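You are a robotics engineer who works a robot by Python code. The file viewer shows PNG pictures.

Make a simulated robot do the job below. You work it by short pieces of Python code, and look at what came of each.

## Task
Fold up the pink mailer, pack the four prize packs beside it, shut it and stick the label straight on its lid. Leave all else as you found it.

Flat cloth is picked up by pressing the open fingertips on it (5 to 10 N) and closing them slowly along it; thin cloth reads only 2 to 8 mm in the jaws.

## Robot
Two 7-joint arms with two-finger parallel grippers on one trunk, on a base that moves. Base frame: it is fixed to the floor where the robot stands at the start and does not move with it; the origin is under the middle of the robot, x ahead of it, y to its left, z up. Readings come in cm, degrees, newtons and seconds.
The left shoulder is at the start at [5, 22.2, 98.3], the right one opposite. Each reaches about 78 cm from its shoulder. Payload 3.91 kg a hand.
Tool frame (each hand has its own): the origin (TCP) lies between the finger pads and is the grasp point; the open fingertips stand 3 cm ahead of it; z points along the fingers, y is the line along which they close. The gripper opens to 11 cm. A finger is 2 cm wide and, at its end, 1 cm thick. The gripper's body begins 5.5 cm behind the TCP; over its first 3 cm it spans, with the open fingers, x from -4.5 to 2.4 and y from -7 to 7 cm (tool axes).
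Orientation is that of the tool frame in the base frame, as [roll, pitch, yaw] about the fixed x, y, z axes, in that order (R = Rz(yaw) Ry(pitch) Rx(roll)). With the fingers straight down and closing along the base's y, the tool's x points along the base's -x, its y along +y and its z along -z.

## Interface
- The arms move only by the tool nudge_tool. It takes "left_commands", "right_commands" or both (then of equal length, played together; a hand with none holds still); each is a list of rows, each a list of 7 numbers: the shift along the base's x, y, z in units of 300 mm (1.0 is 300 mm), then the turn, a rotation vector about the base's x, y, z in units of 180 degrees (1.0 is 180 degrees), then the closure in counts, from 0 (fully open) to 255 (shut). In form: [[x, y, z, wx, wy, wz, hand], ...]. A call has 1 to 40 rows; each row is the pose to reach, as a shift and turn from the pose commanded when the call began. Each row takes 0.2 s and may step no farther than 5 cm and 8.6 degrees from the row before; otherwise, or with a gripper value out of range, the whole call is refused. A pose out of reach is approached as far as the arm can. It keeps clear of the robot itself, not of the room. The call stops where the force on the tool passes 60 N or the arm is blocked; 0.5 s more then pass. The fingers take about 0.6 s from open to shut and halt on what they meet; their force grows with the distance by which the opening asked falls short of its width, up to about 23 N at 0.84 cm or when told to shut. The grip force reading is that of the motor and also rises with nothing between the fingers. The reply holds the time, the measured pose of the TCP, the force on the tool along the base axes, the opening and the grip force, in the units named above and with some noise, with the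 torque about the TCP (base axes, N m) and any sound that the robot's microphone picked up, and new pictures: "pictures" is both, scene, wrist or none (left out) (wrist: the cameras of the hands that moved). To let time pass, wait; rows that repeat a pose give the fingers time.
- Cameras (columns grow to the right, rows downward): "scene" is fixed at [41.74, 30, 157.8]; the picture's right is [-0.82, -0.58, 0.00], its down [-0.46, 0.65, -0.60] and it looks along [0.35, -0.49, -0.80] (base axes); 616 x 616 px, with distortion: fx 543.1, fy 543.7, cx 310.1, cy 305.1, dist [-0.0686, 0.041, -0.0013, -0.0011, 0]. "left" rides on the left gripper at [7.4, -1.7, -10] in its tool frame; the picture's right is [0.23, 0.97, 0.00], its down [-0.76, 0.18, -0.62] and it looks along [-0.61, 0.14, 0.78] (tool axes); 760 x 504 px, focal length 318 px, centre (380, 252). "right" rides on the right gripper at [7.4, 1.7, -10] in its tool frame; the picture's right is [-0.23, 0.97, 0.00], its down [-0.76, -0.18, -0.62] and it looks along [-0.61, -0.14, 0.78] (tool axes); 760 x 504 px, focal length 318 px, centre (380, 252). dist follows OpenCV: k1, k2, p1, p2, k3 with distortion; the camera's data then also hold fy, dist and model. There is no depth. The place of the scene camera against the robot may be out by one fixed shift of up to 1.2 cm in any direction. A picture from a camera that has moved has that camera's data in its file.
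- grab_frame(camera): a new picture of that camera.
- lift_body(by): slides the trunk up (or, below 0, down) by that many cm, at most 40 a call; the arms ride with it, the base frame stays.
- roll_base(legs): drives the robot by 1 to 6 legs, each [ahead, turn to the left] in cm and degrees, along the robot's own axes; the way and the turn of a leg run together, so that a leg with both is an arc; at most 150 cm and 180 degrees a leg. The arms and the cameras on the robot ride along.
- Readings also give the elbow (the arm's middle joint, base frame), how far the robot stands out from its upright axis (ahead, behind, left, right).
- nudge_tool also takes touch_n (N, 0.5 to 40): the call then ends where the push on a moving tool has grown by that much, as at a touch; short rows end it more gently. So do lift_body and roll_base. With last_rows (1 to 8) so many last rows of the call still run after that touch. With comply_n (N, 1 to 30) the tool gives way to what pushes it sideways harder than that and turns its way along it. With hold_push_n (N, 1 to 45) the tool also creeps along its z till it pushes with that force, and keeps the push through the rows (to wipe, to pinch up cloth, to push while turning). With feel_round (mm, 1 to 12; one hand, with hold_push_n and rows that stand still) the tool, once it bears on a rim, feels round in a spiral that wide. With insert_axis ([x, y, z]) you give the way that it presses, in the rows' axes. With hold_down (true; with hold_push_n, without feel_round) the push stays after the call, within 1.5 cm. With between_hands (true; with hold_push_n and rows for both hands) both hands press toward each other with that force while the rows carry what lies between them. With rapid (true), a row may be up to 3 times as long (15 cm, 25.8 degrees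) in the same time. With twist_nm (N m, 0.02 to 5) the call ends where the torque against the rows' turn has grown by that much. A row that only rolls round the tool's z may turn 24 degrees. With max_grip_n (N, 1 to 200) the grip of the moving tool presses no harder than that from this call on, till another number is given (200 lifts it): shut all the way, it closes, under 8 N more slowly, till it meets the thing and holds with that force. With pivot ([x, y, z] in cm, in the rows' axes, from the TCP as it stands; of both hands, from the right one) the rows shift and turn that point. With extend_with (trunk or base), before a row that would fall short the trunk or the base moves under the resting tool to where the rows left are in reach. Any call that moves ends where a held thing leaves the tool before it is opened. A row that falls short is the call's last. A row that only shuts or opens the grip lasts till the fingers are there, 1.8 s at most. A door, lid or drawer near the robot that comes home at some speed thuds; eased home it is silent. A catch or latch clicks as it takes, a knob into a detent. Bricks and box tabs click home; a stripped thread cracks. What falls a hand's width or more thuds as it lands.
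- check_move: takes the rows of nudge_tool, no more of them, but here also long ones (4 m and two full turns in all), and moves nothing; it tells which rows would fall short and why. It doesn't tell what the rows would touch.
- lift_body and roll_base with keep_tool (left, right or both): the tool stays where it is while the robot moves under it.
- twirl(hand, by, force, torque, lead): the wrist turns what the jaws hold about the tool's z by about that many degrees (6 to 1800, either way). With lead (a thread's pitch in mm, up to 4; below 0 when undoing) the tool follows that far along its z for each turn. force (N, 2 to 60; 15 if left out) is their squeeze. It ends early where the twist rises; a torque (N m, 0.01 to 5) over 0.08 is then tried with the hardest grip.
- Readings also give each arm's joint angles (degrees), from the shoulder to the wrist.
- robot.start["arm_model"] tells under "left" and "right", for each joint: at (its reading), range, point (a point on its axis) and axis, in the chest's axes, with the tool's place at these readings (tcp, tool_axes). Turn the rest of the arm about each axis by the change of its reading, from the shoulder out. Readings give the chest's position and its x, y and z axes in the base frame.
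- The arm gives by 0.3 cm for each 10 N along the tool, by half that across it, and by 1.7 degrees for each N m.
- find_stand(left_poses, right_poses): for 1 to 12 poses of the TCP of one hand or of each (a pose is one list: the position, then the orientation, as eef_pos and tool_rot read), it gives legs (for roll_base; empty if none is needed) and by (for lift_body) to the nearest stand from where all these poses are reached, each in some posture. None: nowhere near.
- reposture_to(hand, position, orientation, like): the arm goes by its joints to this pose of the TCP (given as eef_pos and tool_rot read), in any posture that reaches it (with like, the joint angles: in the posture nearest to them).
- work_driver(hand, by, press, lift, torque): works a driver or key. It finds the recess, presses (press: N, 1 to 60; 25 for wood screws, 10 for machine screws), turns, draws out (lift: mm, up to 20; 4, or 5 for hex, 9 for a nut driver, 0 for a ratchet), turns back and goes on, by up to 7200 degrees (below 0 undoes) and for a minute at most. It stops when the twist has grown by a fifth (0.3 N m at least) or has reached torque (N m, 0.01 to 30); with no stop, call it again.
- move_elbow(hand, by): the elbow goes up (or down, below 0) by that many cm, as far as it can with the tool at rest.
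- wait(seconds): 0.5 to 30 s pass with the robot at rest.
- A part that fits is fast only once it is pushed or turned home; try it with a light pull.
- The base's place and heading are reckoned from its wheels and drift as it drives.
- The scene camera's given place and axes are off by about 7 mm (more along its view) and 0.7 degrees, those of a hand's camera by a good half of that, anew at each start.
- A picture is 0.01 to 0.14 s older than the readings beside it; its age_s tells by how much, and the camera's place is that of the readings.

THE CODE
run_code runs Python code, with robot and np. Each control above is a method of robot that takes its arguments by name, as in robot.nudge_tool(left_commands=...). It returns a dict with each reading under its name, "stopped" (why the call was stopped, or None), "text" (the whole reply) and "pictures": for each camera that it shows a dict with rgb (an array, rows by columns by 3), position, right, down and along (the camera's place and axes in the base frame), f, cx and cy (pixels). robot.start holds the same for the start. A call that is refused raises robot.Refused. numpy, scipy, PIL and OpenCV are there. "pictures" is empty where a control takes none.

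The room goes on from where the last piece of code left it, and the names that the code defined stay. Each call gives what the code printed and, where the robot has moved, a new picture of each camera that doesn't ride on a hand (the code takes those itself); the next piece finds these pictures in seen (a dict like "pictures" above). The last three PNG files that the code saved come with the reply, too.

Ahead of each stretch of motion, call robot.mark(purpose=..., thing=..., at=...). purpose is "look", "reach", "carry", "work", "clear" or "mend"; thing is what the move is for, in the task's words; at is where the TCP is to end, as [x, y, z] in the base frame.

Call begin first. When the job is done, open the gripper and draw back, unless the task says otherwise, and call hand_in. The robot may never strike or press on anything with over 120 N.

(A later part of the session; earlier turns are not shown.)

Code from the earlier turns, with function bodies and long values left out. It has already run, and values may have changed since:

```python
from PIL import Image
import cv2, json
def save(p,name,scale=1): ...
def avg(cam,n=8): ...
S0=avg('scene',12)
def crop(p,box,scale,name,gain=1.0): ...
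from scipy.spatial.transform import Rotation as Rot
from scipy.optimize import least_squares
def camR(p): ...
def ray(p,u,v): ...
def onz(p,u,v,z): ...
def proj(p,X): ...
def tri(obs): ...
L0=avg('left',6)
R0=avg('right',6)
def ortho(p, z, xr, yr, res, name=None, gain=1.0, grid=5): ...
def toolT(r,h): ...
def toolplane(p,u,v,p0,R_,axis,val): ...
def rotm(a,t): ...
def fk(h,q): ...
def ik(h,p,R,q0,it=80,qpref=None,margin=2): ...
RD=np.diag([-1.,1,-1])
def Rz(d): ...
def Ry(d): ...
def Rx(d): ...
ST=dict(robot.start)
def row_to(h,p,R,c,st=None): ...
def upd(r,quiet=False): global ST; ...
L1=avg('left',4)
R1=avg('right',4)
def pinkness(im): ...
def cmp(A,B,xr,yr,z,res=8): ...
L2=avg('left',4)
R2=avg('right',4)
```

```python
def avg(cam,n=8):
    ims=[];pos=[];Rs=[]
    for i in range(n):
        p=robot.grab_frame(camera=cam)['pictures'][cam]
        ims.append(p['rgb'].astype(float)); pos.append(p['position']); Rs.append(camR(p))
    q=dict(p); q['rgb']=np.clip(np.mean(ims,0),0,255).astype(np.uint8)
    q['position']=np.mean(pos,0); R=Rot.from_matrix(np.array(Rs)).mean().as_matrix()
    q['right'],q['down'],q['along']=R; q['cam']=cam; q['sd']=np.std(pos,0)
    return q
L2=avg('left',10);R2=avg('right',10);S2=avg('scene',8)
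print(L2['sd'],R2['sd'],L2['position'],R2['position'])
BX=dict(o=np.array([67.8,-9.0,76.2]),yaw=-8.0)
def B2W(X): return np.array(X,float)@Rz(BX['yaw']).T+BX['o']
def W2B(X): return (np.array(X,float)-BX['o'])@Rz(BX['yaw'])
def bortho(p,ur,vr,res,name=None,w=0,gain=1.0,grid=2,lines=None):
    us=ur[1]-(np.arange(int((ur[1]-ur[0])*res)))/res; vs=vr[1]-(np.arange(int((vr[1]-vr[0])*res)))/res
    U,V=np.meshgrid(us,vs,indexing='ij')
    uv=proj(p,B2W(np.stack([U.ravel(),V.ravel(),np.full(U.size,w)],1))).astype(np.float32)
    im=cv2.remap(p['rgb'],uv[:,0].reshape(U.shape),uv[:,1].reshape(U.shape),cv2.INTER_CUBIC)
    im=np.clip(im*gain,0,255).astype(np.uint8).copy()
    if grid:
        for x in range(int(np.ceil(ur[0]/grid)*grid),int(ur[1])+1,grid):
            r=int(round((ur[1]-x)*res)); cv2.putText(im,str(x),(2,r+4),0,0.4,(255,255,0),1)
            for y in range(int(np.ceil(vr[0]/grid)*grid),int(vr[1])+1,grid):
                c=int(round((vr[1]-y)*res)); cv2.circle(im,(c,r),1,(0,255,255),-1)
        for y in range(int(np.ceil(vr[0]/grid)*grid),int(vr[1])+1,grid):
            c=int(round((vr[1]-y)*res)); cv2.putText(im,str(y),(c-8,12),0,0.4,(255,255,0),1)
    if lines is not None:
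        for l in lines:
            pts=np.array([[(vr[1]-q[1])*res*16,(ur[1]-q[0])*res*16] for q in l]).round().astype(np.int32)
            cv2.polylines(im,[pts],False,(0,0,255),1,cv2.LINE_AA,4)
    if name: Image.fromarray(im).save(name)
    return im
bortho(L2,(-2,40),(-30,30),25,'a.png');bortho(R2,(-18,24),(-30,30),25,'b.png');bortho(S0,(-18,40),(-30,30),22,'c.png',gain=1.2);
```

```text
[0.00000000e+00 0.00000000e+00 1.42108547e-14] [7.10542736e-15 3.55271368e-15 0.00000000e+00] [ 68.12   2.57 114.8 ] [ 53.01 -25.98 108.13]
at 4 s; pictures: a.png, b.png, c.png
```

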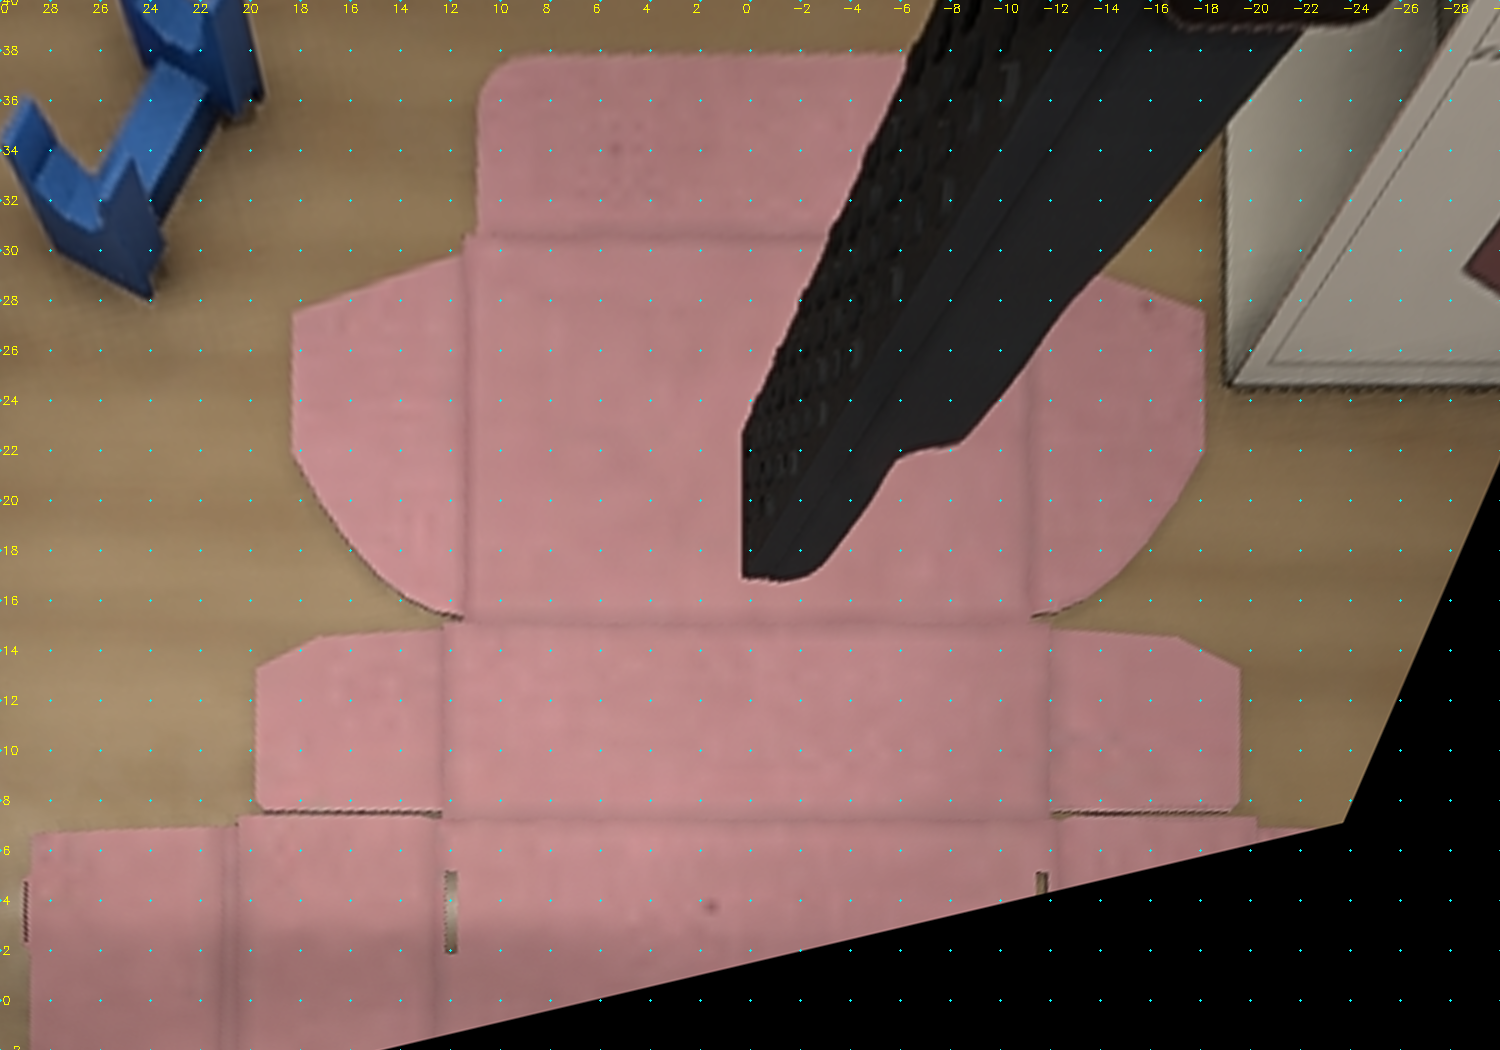

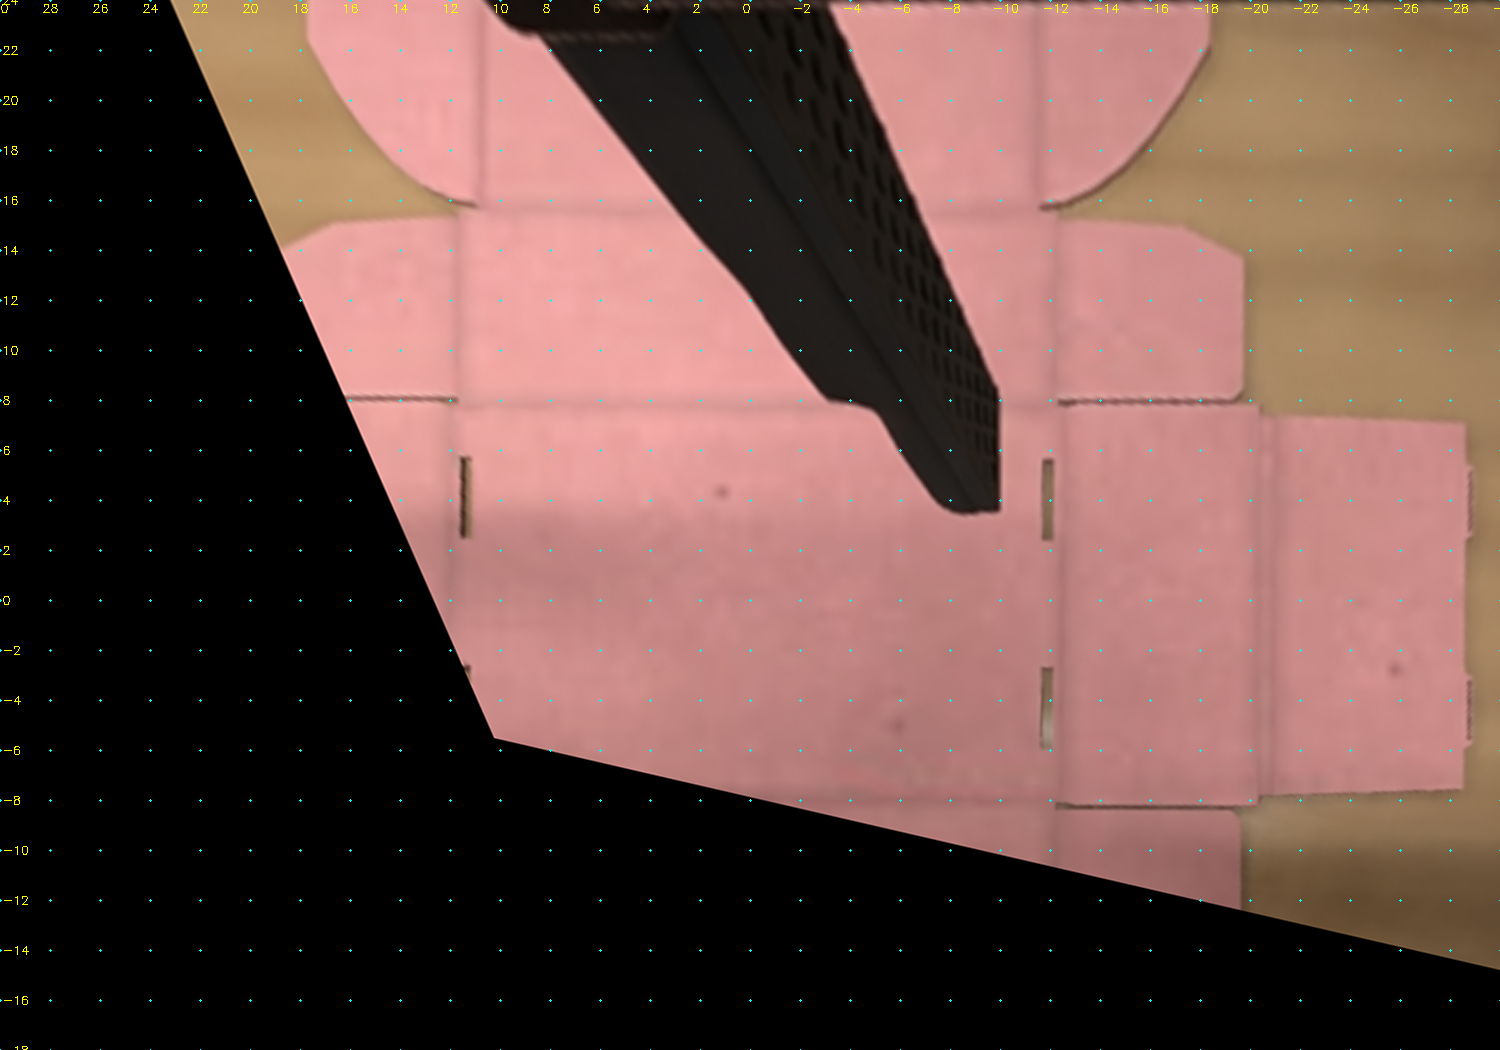

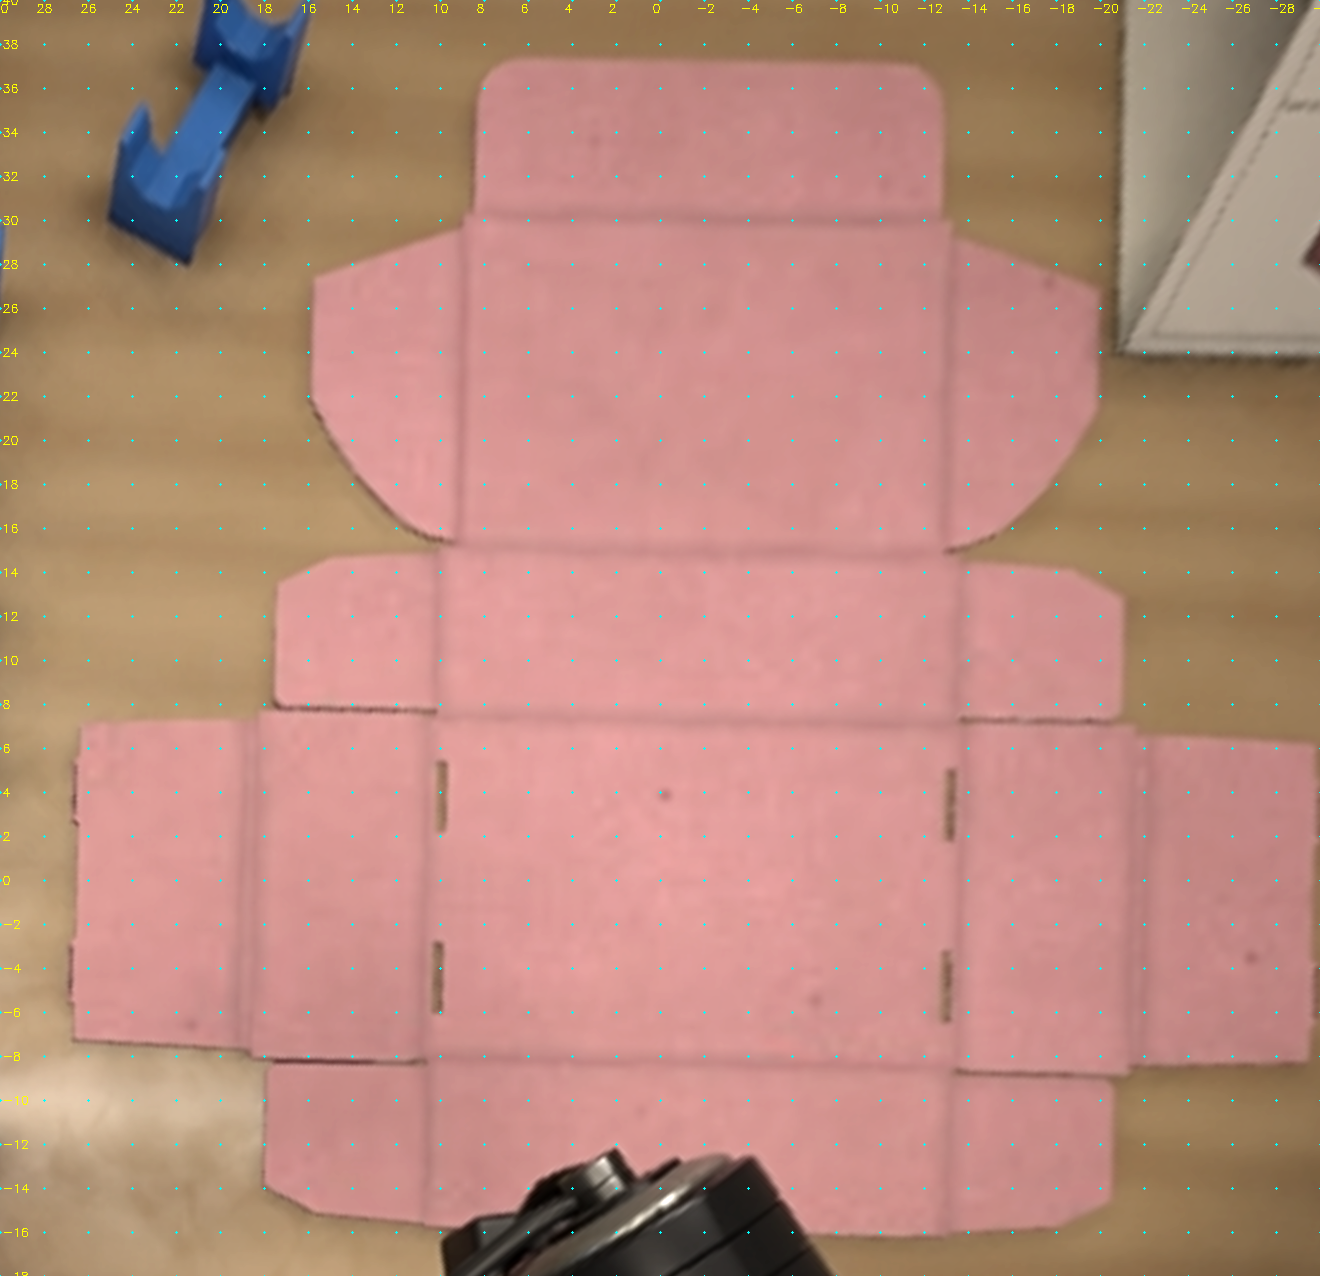

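```python
crop(R2,(470,140,570,240),10,'a.png',2.6)
crop(R2,(200,195,300,295),10,'b.png',2.6)
crop(L2,(470,190,570,290),10,'c.png',2.6)
```

```text
at 4 s; pictures: a.png, b.png, c.png
```

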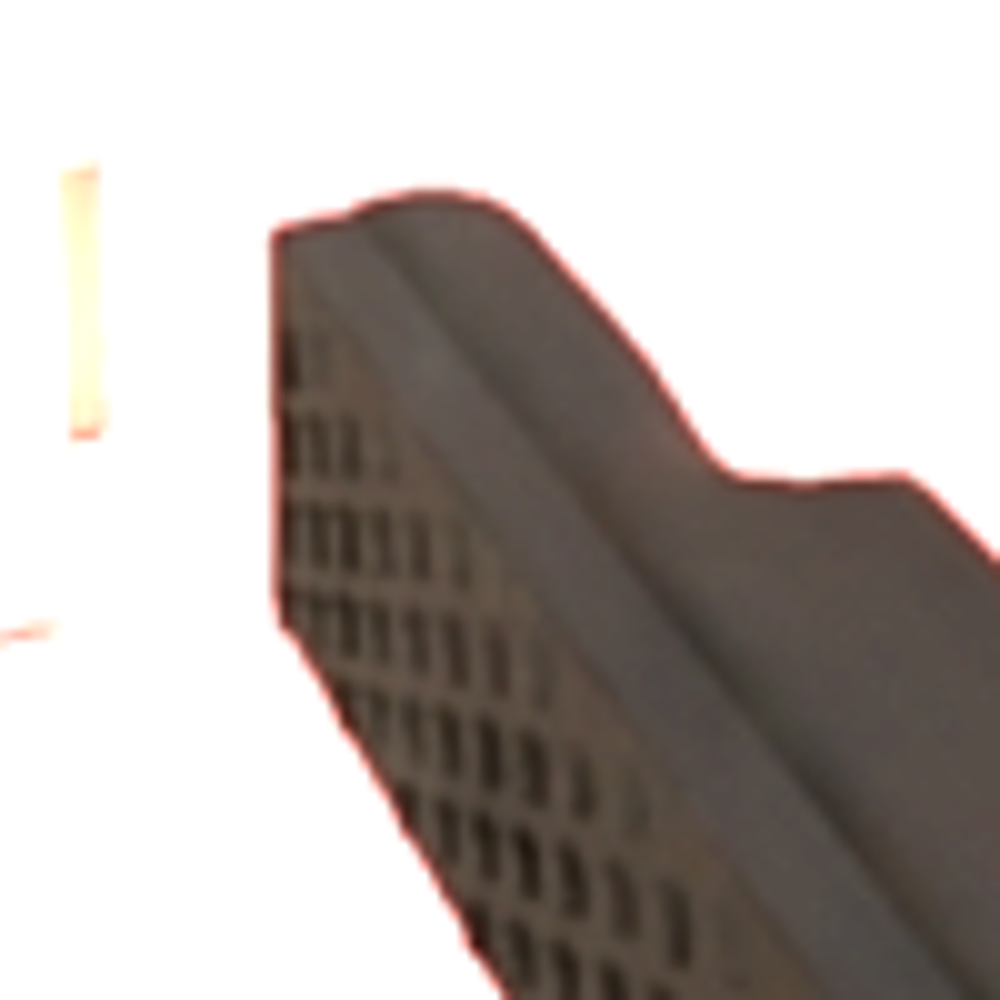

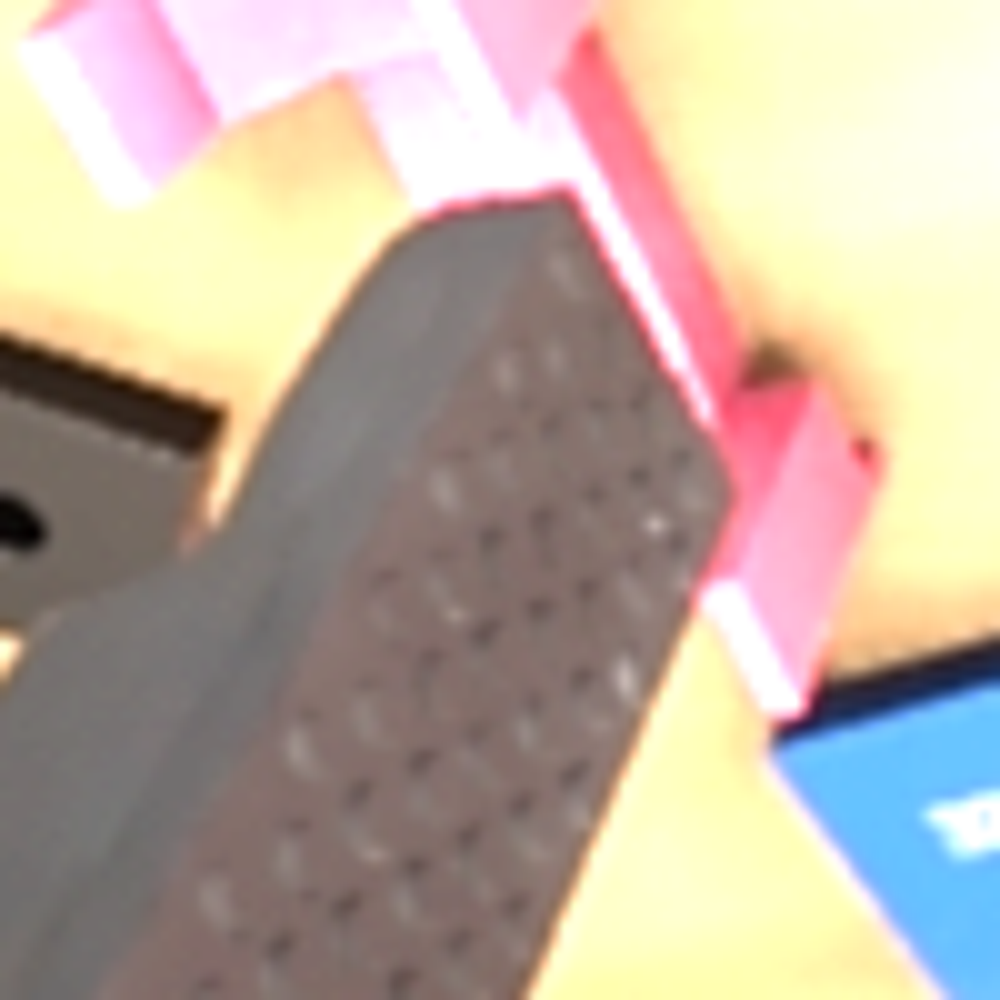

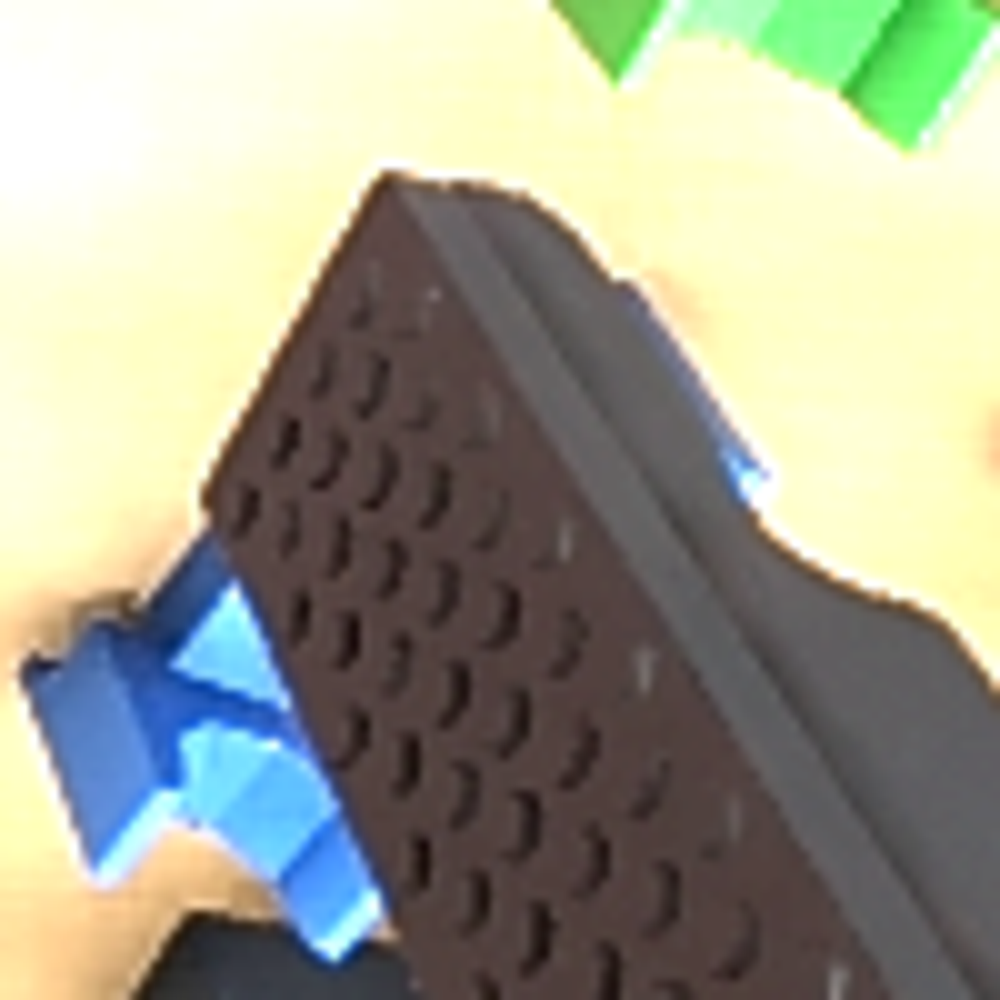

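```python
# nominal mounts
MN={}
for h,p in [('left',L0),('right',R0)]:
    p0,R_=toolT(robot.start,h)
    MN[h]=dict(t=R_.T@(p['position']-p0),R=camR(p)@R_)
    print(h,MN[h]['t'].round(2),MN[h]['R'].round(3))
def px_b(p,c,r,u1,v1,res): return proj(p,B2W([u1-r/res,v1-c/res,0]))[0]
def px_w(p,c,r,x1,y1,res,z): return proj(p,[x1-r/res,y1-c/res,z])[0]
OB=[]
def add(view,p,fn,d):
    for k,(c,r) in d.items(): OB.append((view,k,fn(p,c,r)))
add('L2',L2,lambda p,c,r:px_b(p,c,r,40,30,25),{('slot',1,1):(451,912),('eA',1,1):(256,668),('eB',1,1):(319,637),('eA',1,-1):(1240,668),('eB',1,-1):(1178,637),('dF',1,1):(293,312),('dR',1,1):(292,451),('dF',1,-1):(1204,311),('dR',1,-1):(1204,452),('iw',1,1):(32,834),('ow',1,1):(239,817),('ow',1,-1):(1256,817),('s1',1,1):(712,907)})
add('R2',R2,lambda p,c,r:px_b(p,c,r,24,30,25),{('slot',1,1):(465,497),('slot',1,-1):(1047,499),('slot',-1,-1):(1047,707),('eA',1,-1):(1244,257),('eB',1,-1):(1184,227),('eB',1,1):(333,223),('iw',1,-1):(1466,424),('iw',-1,-1):(1463,789),('ow',1,-1):(1259,404),('ow',-1,-1):(1257,804),('s1',1,1):(722,492),('s2',1,1):(898,726),('s3',1,1):(1395,670)})
add('S0',S0,lambda p,c,r:px_b(p,c,r,40,30,22),{('slot',1,1):(442,796),('slot',-1,1):(438,977),('slot',1,-1):(951,805),('slot',-1,-1):(947,986),('eA',1,1):(278,583),('eB',1,1):(331,558),('eA',1,-1):(1124,597),('eB',1,-1):(1072,570),('dF',1,1):(314,279),('dF',1,-1):(1099,292),('iw',1,1):(81,724),('iw',-1,1):(74,1040),('iw',1,-1):(1316,745),('iw',-1,-1):(1308,1060),('ow',1,1):(260,712),('ow',1,-1):(1134,727),('ow',-1,-1):(1129,1072),('s1',1,1):(664,795),('s2',1,1):(816,1000),('s3',1,1):(1251,957),('eA',-1,1):(265,1184),('eB',-1,1):(315,1212),('eA',-1,-1):(1111,1200),('eB',-1,-1):(1057,1226)})
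add('L1',L1,lambda p,c,r:px_w(p,c,r,90,30,20,77.2),{('slot',1,1):(551,350),('slot',-1,1):(527,513),('slot',1,-1):(1005,415),('slot',-1,-1):(982,577),('iw',1,1):(236,247),('iw',-1,1):(195,528),('ow',1,1):(398,255),('ow',-1,1):(352,564),('ow',1,-1):(1181,364),('ow',-1,-1):(1137,676),('eA',1,-1):(1185,247),('eA',-1,1):(348,680),('eB',-1,1):(392,711),('eA',-1,-1):(1107,788),('eB',-1,-1):(1055,806),('s2',1,1):(863,575)})
add('L0',L0,lambda p,c,r:px_w(p,c,r,82,25,24,76),{('slot',-1,1):(520,398),('slot',1,-1):(1114,277),('slot',-1,-1):(1085,478),('iw',-1,1):(108,420),('ow',-1,1):(302,464),('eA',1,-1):(1338,67),('eA',-1,1):(298,607),('eB',-1,1):(352,645),('s2',1,1):(937,474)})
add('R1',R1,lambda p,c,r:px_w(p,c,r,70,25,15,77.2),{('iw',-1,1):(97,98),('iw',-1,-1):(909,217),('ow',-1,-1):(790,210),('eA',-1,1):(209,211),('eB',-1,1):(243,234),('eA',-1,-1):(767,294),('eB',-1,-1):(731,306),('s3',1,1):(880,143)})
VIEWS=dict(L0=(L0,'left',0),L1=(L1,'left',0),L2=(L2,'left',1),R1=(R1,'right',0),R2=(R2,'right',1),S0=(S0,'scene',0))
PAD={'left':[((1,-5.5,3),(259.4,154.5)),((-1,-5.5,3),(259.4,194.8)),((1,5.5,3),(508.2,206.5)),((-1,5.5,3),(489.6,239.2))],
     'right':[((1,5.5,3),(496.6,162.3)),((-1,5.5,3),(496.8,201.0)),((1,-5.5,3),(256.3,213.2)),((-1,-5.5,3),(273.2,243.2))]}
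names=['slot','eA','eB','dF','dR','iw','ow','s1','s2','s3']
m0=np.array([[4.1,11.7],[13.6,19.5],[14.9,17.1],[27.9,18.1],[22.2,18.1],[7.3,28.5],[7.9,20.2],[4.2,1.3],[-5,-5.9],[-2.8,-25.7]])
def corr(p,d):
    q=dict(p); R=camR(p); q['position']=np.array(p['position'])+np.array(d[:3])@R
    R2_=Rot.from_rotvec(np.radians(d[3:6])).as_matrix()@R; q['right'],q['down'],q['along']=R2_; return q
EXTRA=[]
def unpack(x):
    o=x[:4]; m=x[4:24].reshape(10,2); cam=dict(left=x[24:30],right=x[30:36],scene=x[36:42]); drift=x[42:45]; tip=x[45:47]; vn=x[47:].reshape(-1,6); return o,m,cam,drift,tip,vn
def resid(x,show=False):
    o,m,cam,drift,tip,vn=unpack(x); res=[]
    vk=list(VIEWS)
    Q={}
    for i,k in enumerate(vk):
        p,c,after=VIEWS[k]; Q[k]=corr(corr(p,vn[i]),cam[c])
    for v,(n,su,sv),uv in OB:
        oo=o.copy()
        if not VIEWS[v][2]: oo=oo+[drift[0],drift[1],0,drift[2]]
        a=m[names.index(n)]*[su,sv]; X=Rz(oo[3])@np.r_[a,0]+oo[:3]
        e=(proj(Q[v],X)[0]-uv); res+=list(e/0.6)
        if show and np.abs(e).max()>1.2: print(v,n,su,sv,e.round(1))
    for h in PAD:
        p=dict(f=317.9,cx=380,cy=252,position=MN[h]['t']); p['right'],p['down'],p['along']=MN[h]['R']; p=corr(p,cam[h])
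        for X,uv in PAD[h]:
            X=np.array(X,float); X[0]*=1+tip[0]; X[2]+=tip[1]
            e=proj(p,X)[0]-uv; res+=list(e/0.7)
            if show: print(h,X.round(2),e.round(1))
    for h,s in [('left',0.25),('right',0.25),('scene',0.8)]: res+=list(cam[h][:3]/s)+list(cam[h][3:]/0.5)
    res+=list(drift/[0.5,0.5,0.4])+list(tip/[0.05,0.05])+list((vn/[0.08,0.08,0.08,0.07,0.07,0.07]).ravel())
    return np.array(res)
x0=np.r_[67.8,-9,76.2,-8,m0.ravel(),np.zeros(18+3+2+6*len(VIEWS))]
sol=least_squares(resid,x0,loss='soft_l1'); resid(sol.x,True)
o,m,CAM,drift,tip,vn=unpack(sol.x)
print(o.round(2),dict(zip(names,m.round(2).tolist())),{k:v.round(2) for k,v in CAM.items()},drift.round(2),tip.round(3),vn.round(2),sep='\n')
print(np.sqrt(np.diag(np.linalg.inv(sol.jac.T@sol.jac)))[:6])
```

```text
left [ 7.11 -1.72 -9.95] [[ 0.228  0.974 -0.   ]
 [-0.761  0.178 -0.624]
 [-0.608  0.142  0.781]]
right [ 7.28  1.61 -9.92] [[-0.226  0.974 -0.   ]
 [-0.761 -0.177 -0.625]
 [-0.609 -0.141  0.781]]
left [ 0.94 -5.5   2.99] [-0.1 -0.4]
left [-0.94 -5.5   2.99] [ 0.1 -0.2]
left [0.94 5.5  2.99] [-0.2  0.4]
left [-0.94  5.5   2.99] [0.3 0.1]
right [0.94 5.5  2.99] [-0.   0.2]
right [-0.94  5.5   2.99] [-0.2 -0.1]
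right [ 0.94 -5.5   2.99] [ 0.1 -0.5]
right [-0.94 -5.5   2.99] [0.3 0.7]
[67.47 -8.75 76.12 -8.15]
{'slot': [4.15, 11.66], 'eA': [13.86, 19.44], 'eB': [15.08, 17.0], 'dF': [27.97, 18.02], 'dR': [22.43, 18.04], 'iw': [7.27, 28.31], 'ow': [7.97, 20.1], 's1': [4.4, 1.37], 's2': [-4.88, -5.69], 's3': [-2.56, -25.56]}
{'left': array([-0.26, -0.11,  0.42,  0.17, -0.17, -0.21]), 'right': array([ 0.25, -0.09,  0.  , -0.22, -0.22,  0.08]), 'scene': array([-0.24,  0.23, -1.79,  0.34,  0.79,  0.5 ])}
[ 0.13  0.05 -0.15]
[-0.057 -0.01 ]
[[ 0.05 -0.   -0.03 -0.   -0.01 -0.03]
 [-0.05  0.02  0.02  0.    0.01  0.02]
 [-0.05  0.01  0.07  0.01  0.01  0.03]
 [-0.01  0.02 -0.04  0.01 -0.   -0.  ]
 [ 0.02 -0.07 -0.02 -0.02 -0.    0.  ]
 [-0.    0.   -0.01  0.01  0.01  0.01]]
[0.10156053 0.08502176 0.17390011 0.13568848 0.03094561 0.04765409]
at 4 s; pictures: none, as the robot has not moved
```

```python
MN['left']['t']=np.array([7.4,-1.7,-10.]);MN['right']['t']=np.array([7.4,1.7,-10.])
sol=least_squares(resid,x0,loss='soft_l1'); resid(sol.x,True)
o,m,CAM,drift,tip,vn=unpack(sol.x)
print(o.round(2),dict(zip(names,m.round(2).tolist())),{k:v.round(2) for k,v in CAM.items()},drift.round(2),tip.round(3),vn.round(2),sep='\n')
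BX=dict(o=o[:3].copy(),yaw=o[3])
L2c=corr(corr(L2,vn[2]),CAM['left']);R2c=corr(corr(R2,vn[4]),CAM['right'])
bortho(L2c,(4,40),(-2,30),36,'a.png',grid=1);bortho(R2c,(-12,20),(-30,2),36,'b.png',grid=1)
L0c=corr(corr(L0,vn[0]),CAM['left']);L1c=corr(corr(L1,vn[1]),CAM['left'])
bortho(L1c,(-24,0),(-22,22),32,'c.png',grid=1);
r=robot.grab_frame(camera='left');print(r['text'],r['taken'])
```

```text
left [ 0.94 -5.5   2.99] [-0.1 -0.2]
left [-0.94 -5.5   2.99] [ 0.1 -0.1]
left [0.94 5.5  2.99] [-0.2  0.3]
left [-0.94  5.5   2.99] [0.3 0.1]
right [0.94 5.5  2.99] [-0.1  0.1]
right [-0.94  5.5   2.99] [-0.2 -0.2]
right [ 0.94 -5.5   2.99] [ 0.  -0.4]
right [-0.94 -5.5   2.99] [0.3 0.8]
[67.71 -8.83 75.94 -8.21]
{'slot': [4.17, 11.7], 'eA': [13.91, 19.51], 'eB': [15.14, 17.07], 'dF': [28.07, 18.08], 'dR': [22.51, 18.11], 'iw': [7.3, 28.41], 'ow': [8.0, 20.17], 's1': [4.41, 1.38], 's2': [-4.9, -5.71], 's3': [-2.57, -25.65]}
{'left': array([-0.33,  0.08,  0.63,  0.15, -0.13, -0.25]), 'right': array([ 0.21, -0.06,  0.15, -0.11, -0.17,  0.04]), 'scene': array([-0.45,  0.09, -1.82,  0.32,  0.8 ,  0.44])}
[ 0.24  0.03 -0.14]
[-0.057 -0.009]
[[ 0.05 -0.02 -0.03 -0.01 -0.02 -0.03]
 [-0.04  0.01  0.01  0.    0.01  0.02]
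 [-0.04  0.    0.06  0.01  0.01  0.02]
 [-0.01  0.03 -0.02  0.01  0.   -0.01]
 [ 0.02 -0.05 -0.01 -0.02 -0.    0.  ]
 [-0.    0.   -0.01  0.01  0.01  0.01]]
taken
at 4 s; pictures: a.png, b.png, c.png
```

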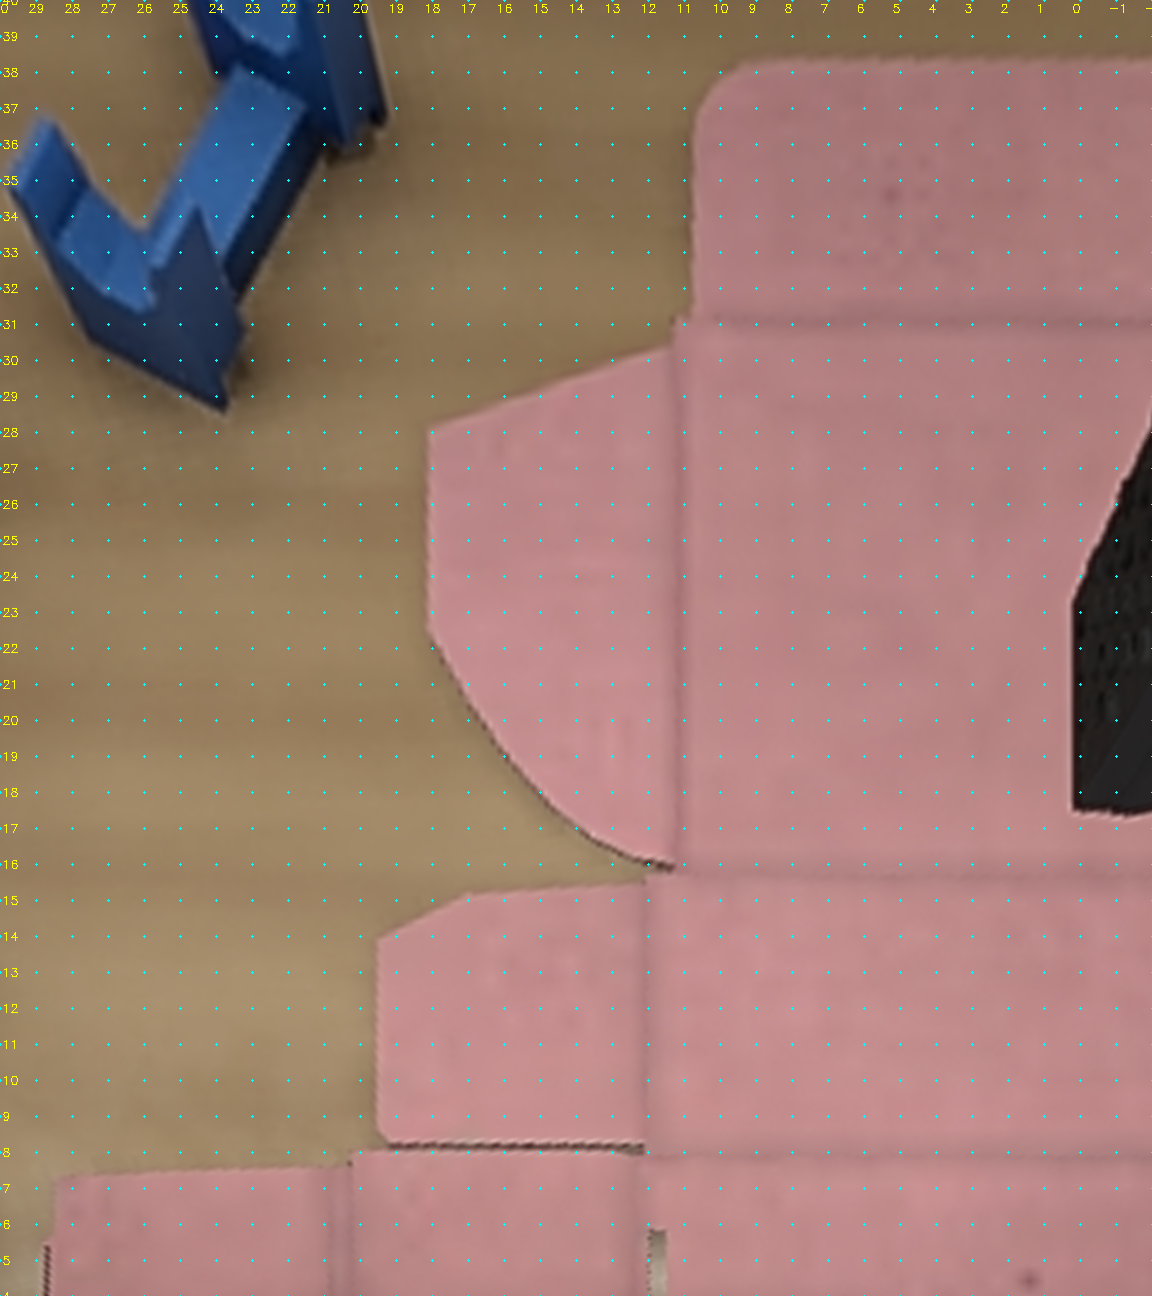

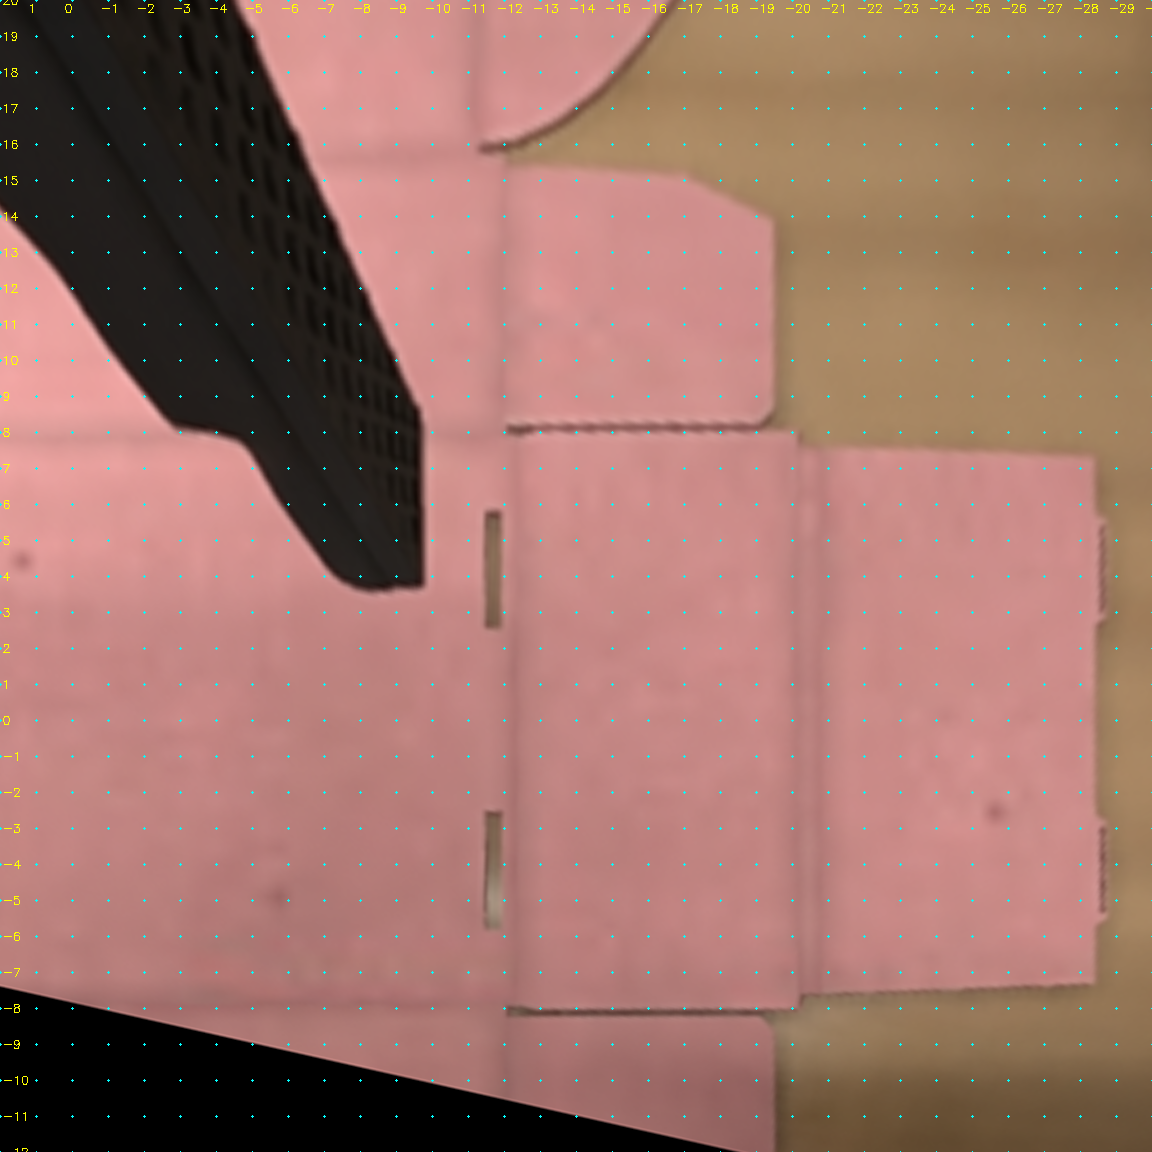

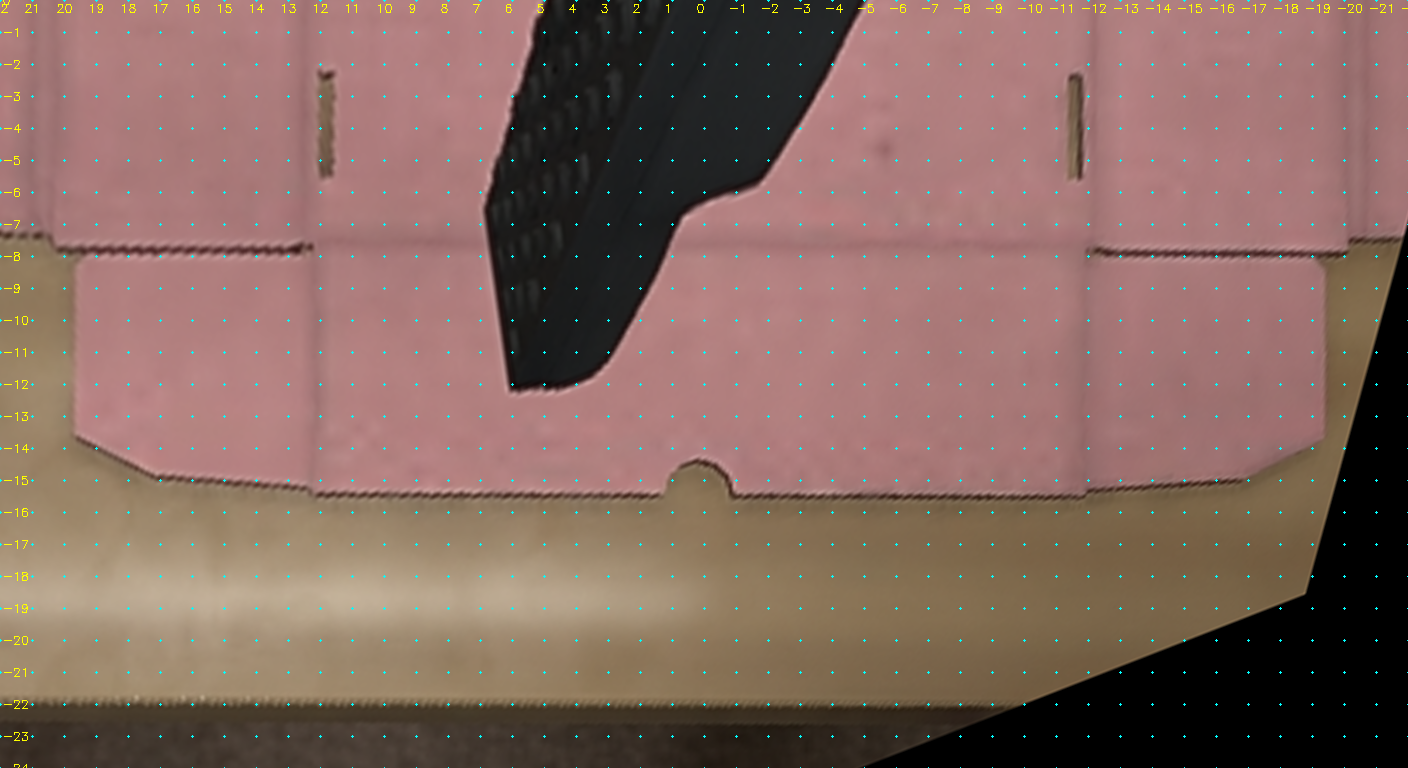

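```python
def toolcam(h):
    p=dict(f=317.9,cx=380,cy=252,position=MN[h]['t']); p['right'],p['down'],p['along']=MN[h]['R']; return corr(p,CAM[h])
tc=toolcam('right')
for u,v in [(504.5,160.8),(512.5,158.3),(520.5,160),(533.5,174),(542.5,186.5),(560,186.7),(580,202),(600,228),(637,266)]:
    o_,d_=ray(tc,u,v); X=o_+d_*(0.94-o_[0])/d_[0]; print((X-[0,5.5,0]).round(2))

# ---------- box model (box frame: U away from the robot, V left, W up, 0 = top of the base)
def T_(R,t):
    M=np.eye(4);M[:3,:3]=R;M[:3,3]=t;return M
def hinge(pt,ax,deg):
    R=rotm(np.array(ax,float),np.radians(deg)); pt=np.array([pt[0],pt[1],-0.05]); return T_(R,pt-R@pt)
PAN={}
PAN['base']=(None,None,None,[(7.85,12.3),(7.85,-12.3),(-7.85,-12.3),(-7.85,12.3)])
PAN['rear']=('base',(7.85,0),(0,-1,0),[(7.85,12.05),(15.65,12.05),(15.65,-12.05),(7.85,-12.05)])
PAN['front']=('base',(-7.85,0),(0,1,0),[(-7.85,12.05),(-15.65,12.05),(-15.65,1.05),(-14.65,0),(-15.65,-1.05),(-15.65,-12.05),(-7.85,-12.05)])
PAN['lid']=('rear',(15.65,0),(0,-1,0),[(15.65,11.25),(31.05,11.25),(31.05,-11.25),(15.65,-11.25)])
PAN['tuck']=('lid',(31.05,0),(0,-1,0),[(31.05,10.7),(36.3,10.7),(37.7,10.1),(38.3,8.7),(38.3,-8.7),(37.7,-10.1),(36.3,-10.7),(31.05,-10.7)])
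for s,n in [(1,'L'),(-1,'R')]:
    PAN['dust'+n]=('lid',(0,11.25*s),(s,0,0),[(30.4,11.25*s),(28.07,18.08*s),(22.5,18.1*s),(19.2,16.0*s),(17.9,14.9*s),(16.5,13.2*s),(15.95,11.25*s)])
    for su,nn,par in [(1,'er','rear'),(-1,'ef','front')]:
        PAN[nn+n]=(par,(0,12.05*s),(s,0,0),[(8.25*su,12.05*s),(8.25*su,19.1*s),(8.65*su,19.5*s),(13.9*su,19.5*s),(15.15*su,17.07*s),(15.45*su,12.05*s)])
    PAN['out'+n]=('base',(0,12.3*s),(s,0,0),[(8,12.3*s),(8,20.17*s),(-8,20.17*s),(-8,12.3*s)])
    PAN['top'+n]=('out'+n,(0,20.17*s),(s,0,0),[(7.65,20.17*s),(7.65,20.8*s),(-7.65,20.8*s),(-7.65,20.17*s)])
    PAN['in'+n]=('top'+n,(0,20.8*s),(s,0,0),[(7.65,20.8*s),(7.3,28.41*s),(5.6,28.41*s),(5.4,28.7*s),(2.9,28.7*s),(2.7,28.41*s),(-2.7,28.41*s),(-2.9,28.7*s),(-5.4,28.7*s),(-5.6,28.41*s),(-7.3,28.41*s),(-7.65,20.8*s)])
ANG={k:0.0 for k in PAN}
def panT(k,A):
    par,pt,ax,_=PAN[k]
    if par is None: return np.eye(4)
    return panT(par,A)@hinge(pt,ax,A.get(k,0))
def panP(k,uv,A=None,w=0):
    A=ANG if A is None else A; uv=np.atleast_2d(np.array(uv,float))
    return (np.c_[uv,np.full(len(uv),w),np.ones(len(uv))]@panT(k,A).T)[:,:3]
SLOTS=[[(su*2.55,s*11.45),(su*5.8,s*11.45),(su*5.8,s*11.9),(su*2.55,s*11.9)] for su in (1,-1) for s in (1,-1)]
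def wire(A=None):
    L=[panP(k,PAN[k][3]+PAN[k][3][:1],A) for k in PAN]+[panP('base',s+s[:1],A) for s in SLOTS]
    return L
def overlay(p,name,A=None,scale=2,box=None,gain=1.0,extra=(),up=False,draw=True):
    im=np.clip(p['rgb']*gain,0,255).astype(np.uint8); im=cv2.resize(im,None,fx=scale,fy=scale,interpolation=cv2.INTER_CUBIC)
    for l,col in ([(B2W(l),(0,0,255)) for l in wire(A)] if draw else [])+[(np.array(l),(255,255,0)) for l in extra]:
        for a,b in zip(l[:-1],l[1:]):
            uv=proj(p,np.linspace(a,b,9))
            for c,d in zip(uv[:-1],uv[1:]):
                if np.abs(c).max()<1500 and np.abs(d).max()<1500:
                    cv2.line(im,tuple((((c+.5)*scale-.5)*16).astype(int).tolist()),tuple((((d+.5)*scale-.5)*16).astype(int).tolist()),col,1,cv2.LINE_AA,4)
    if box: im=im[int(box[1]*scale):int(box[3]*scale),int(box[0]*scale):int(box[2]*scale)]
    if up: im=im[::-1,::-1]
    if name: Image.fromarray(np.ascontiguousarray(im)).save(name)
    return im
def shot(cam,n=3):
    p=avg(cam,n); return corr(p,CAM[cam])
S2c=shot('scene'); overlay(S2c,'a.png',scale=3,box=(120,180,500,560))
```

```text
[0.94 0.33 2.98]
[0.94 0.68 3.06]
[0.94 0.9  2.76]
[0.94 0.92 1.41]
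[0.94 0.86 0.41]
[0.94 1.36 0.18]
[ 0.94  1.49 -0.94]
[ 0.94  1.36 -2.36]
[ 0.94  1.37 -4.01]
at 4 s; pictures: a.png
```

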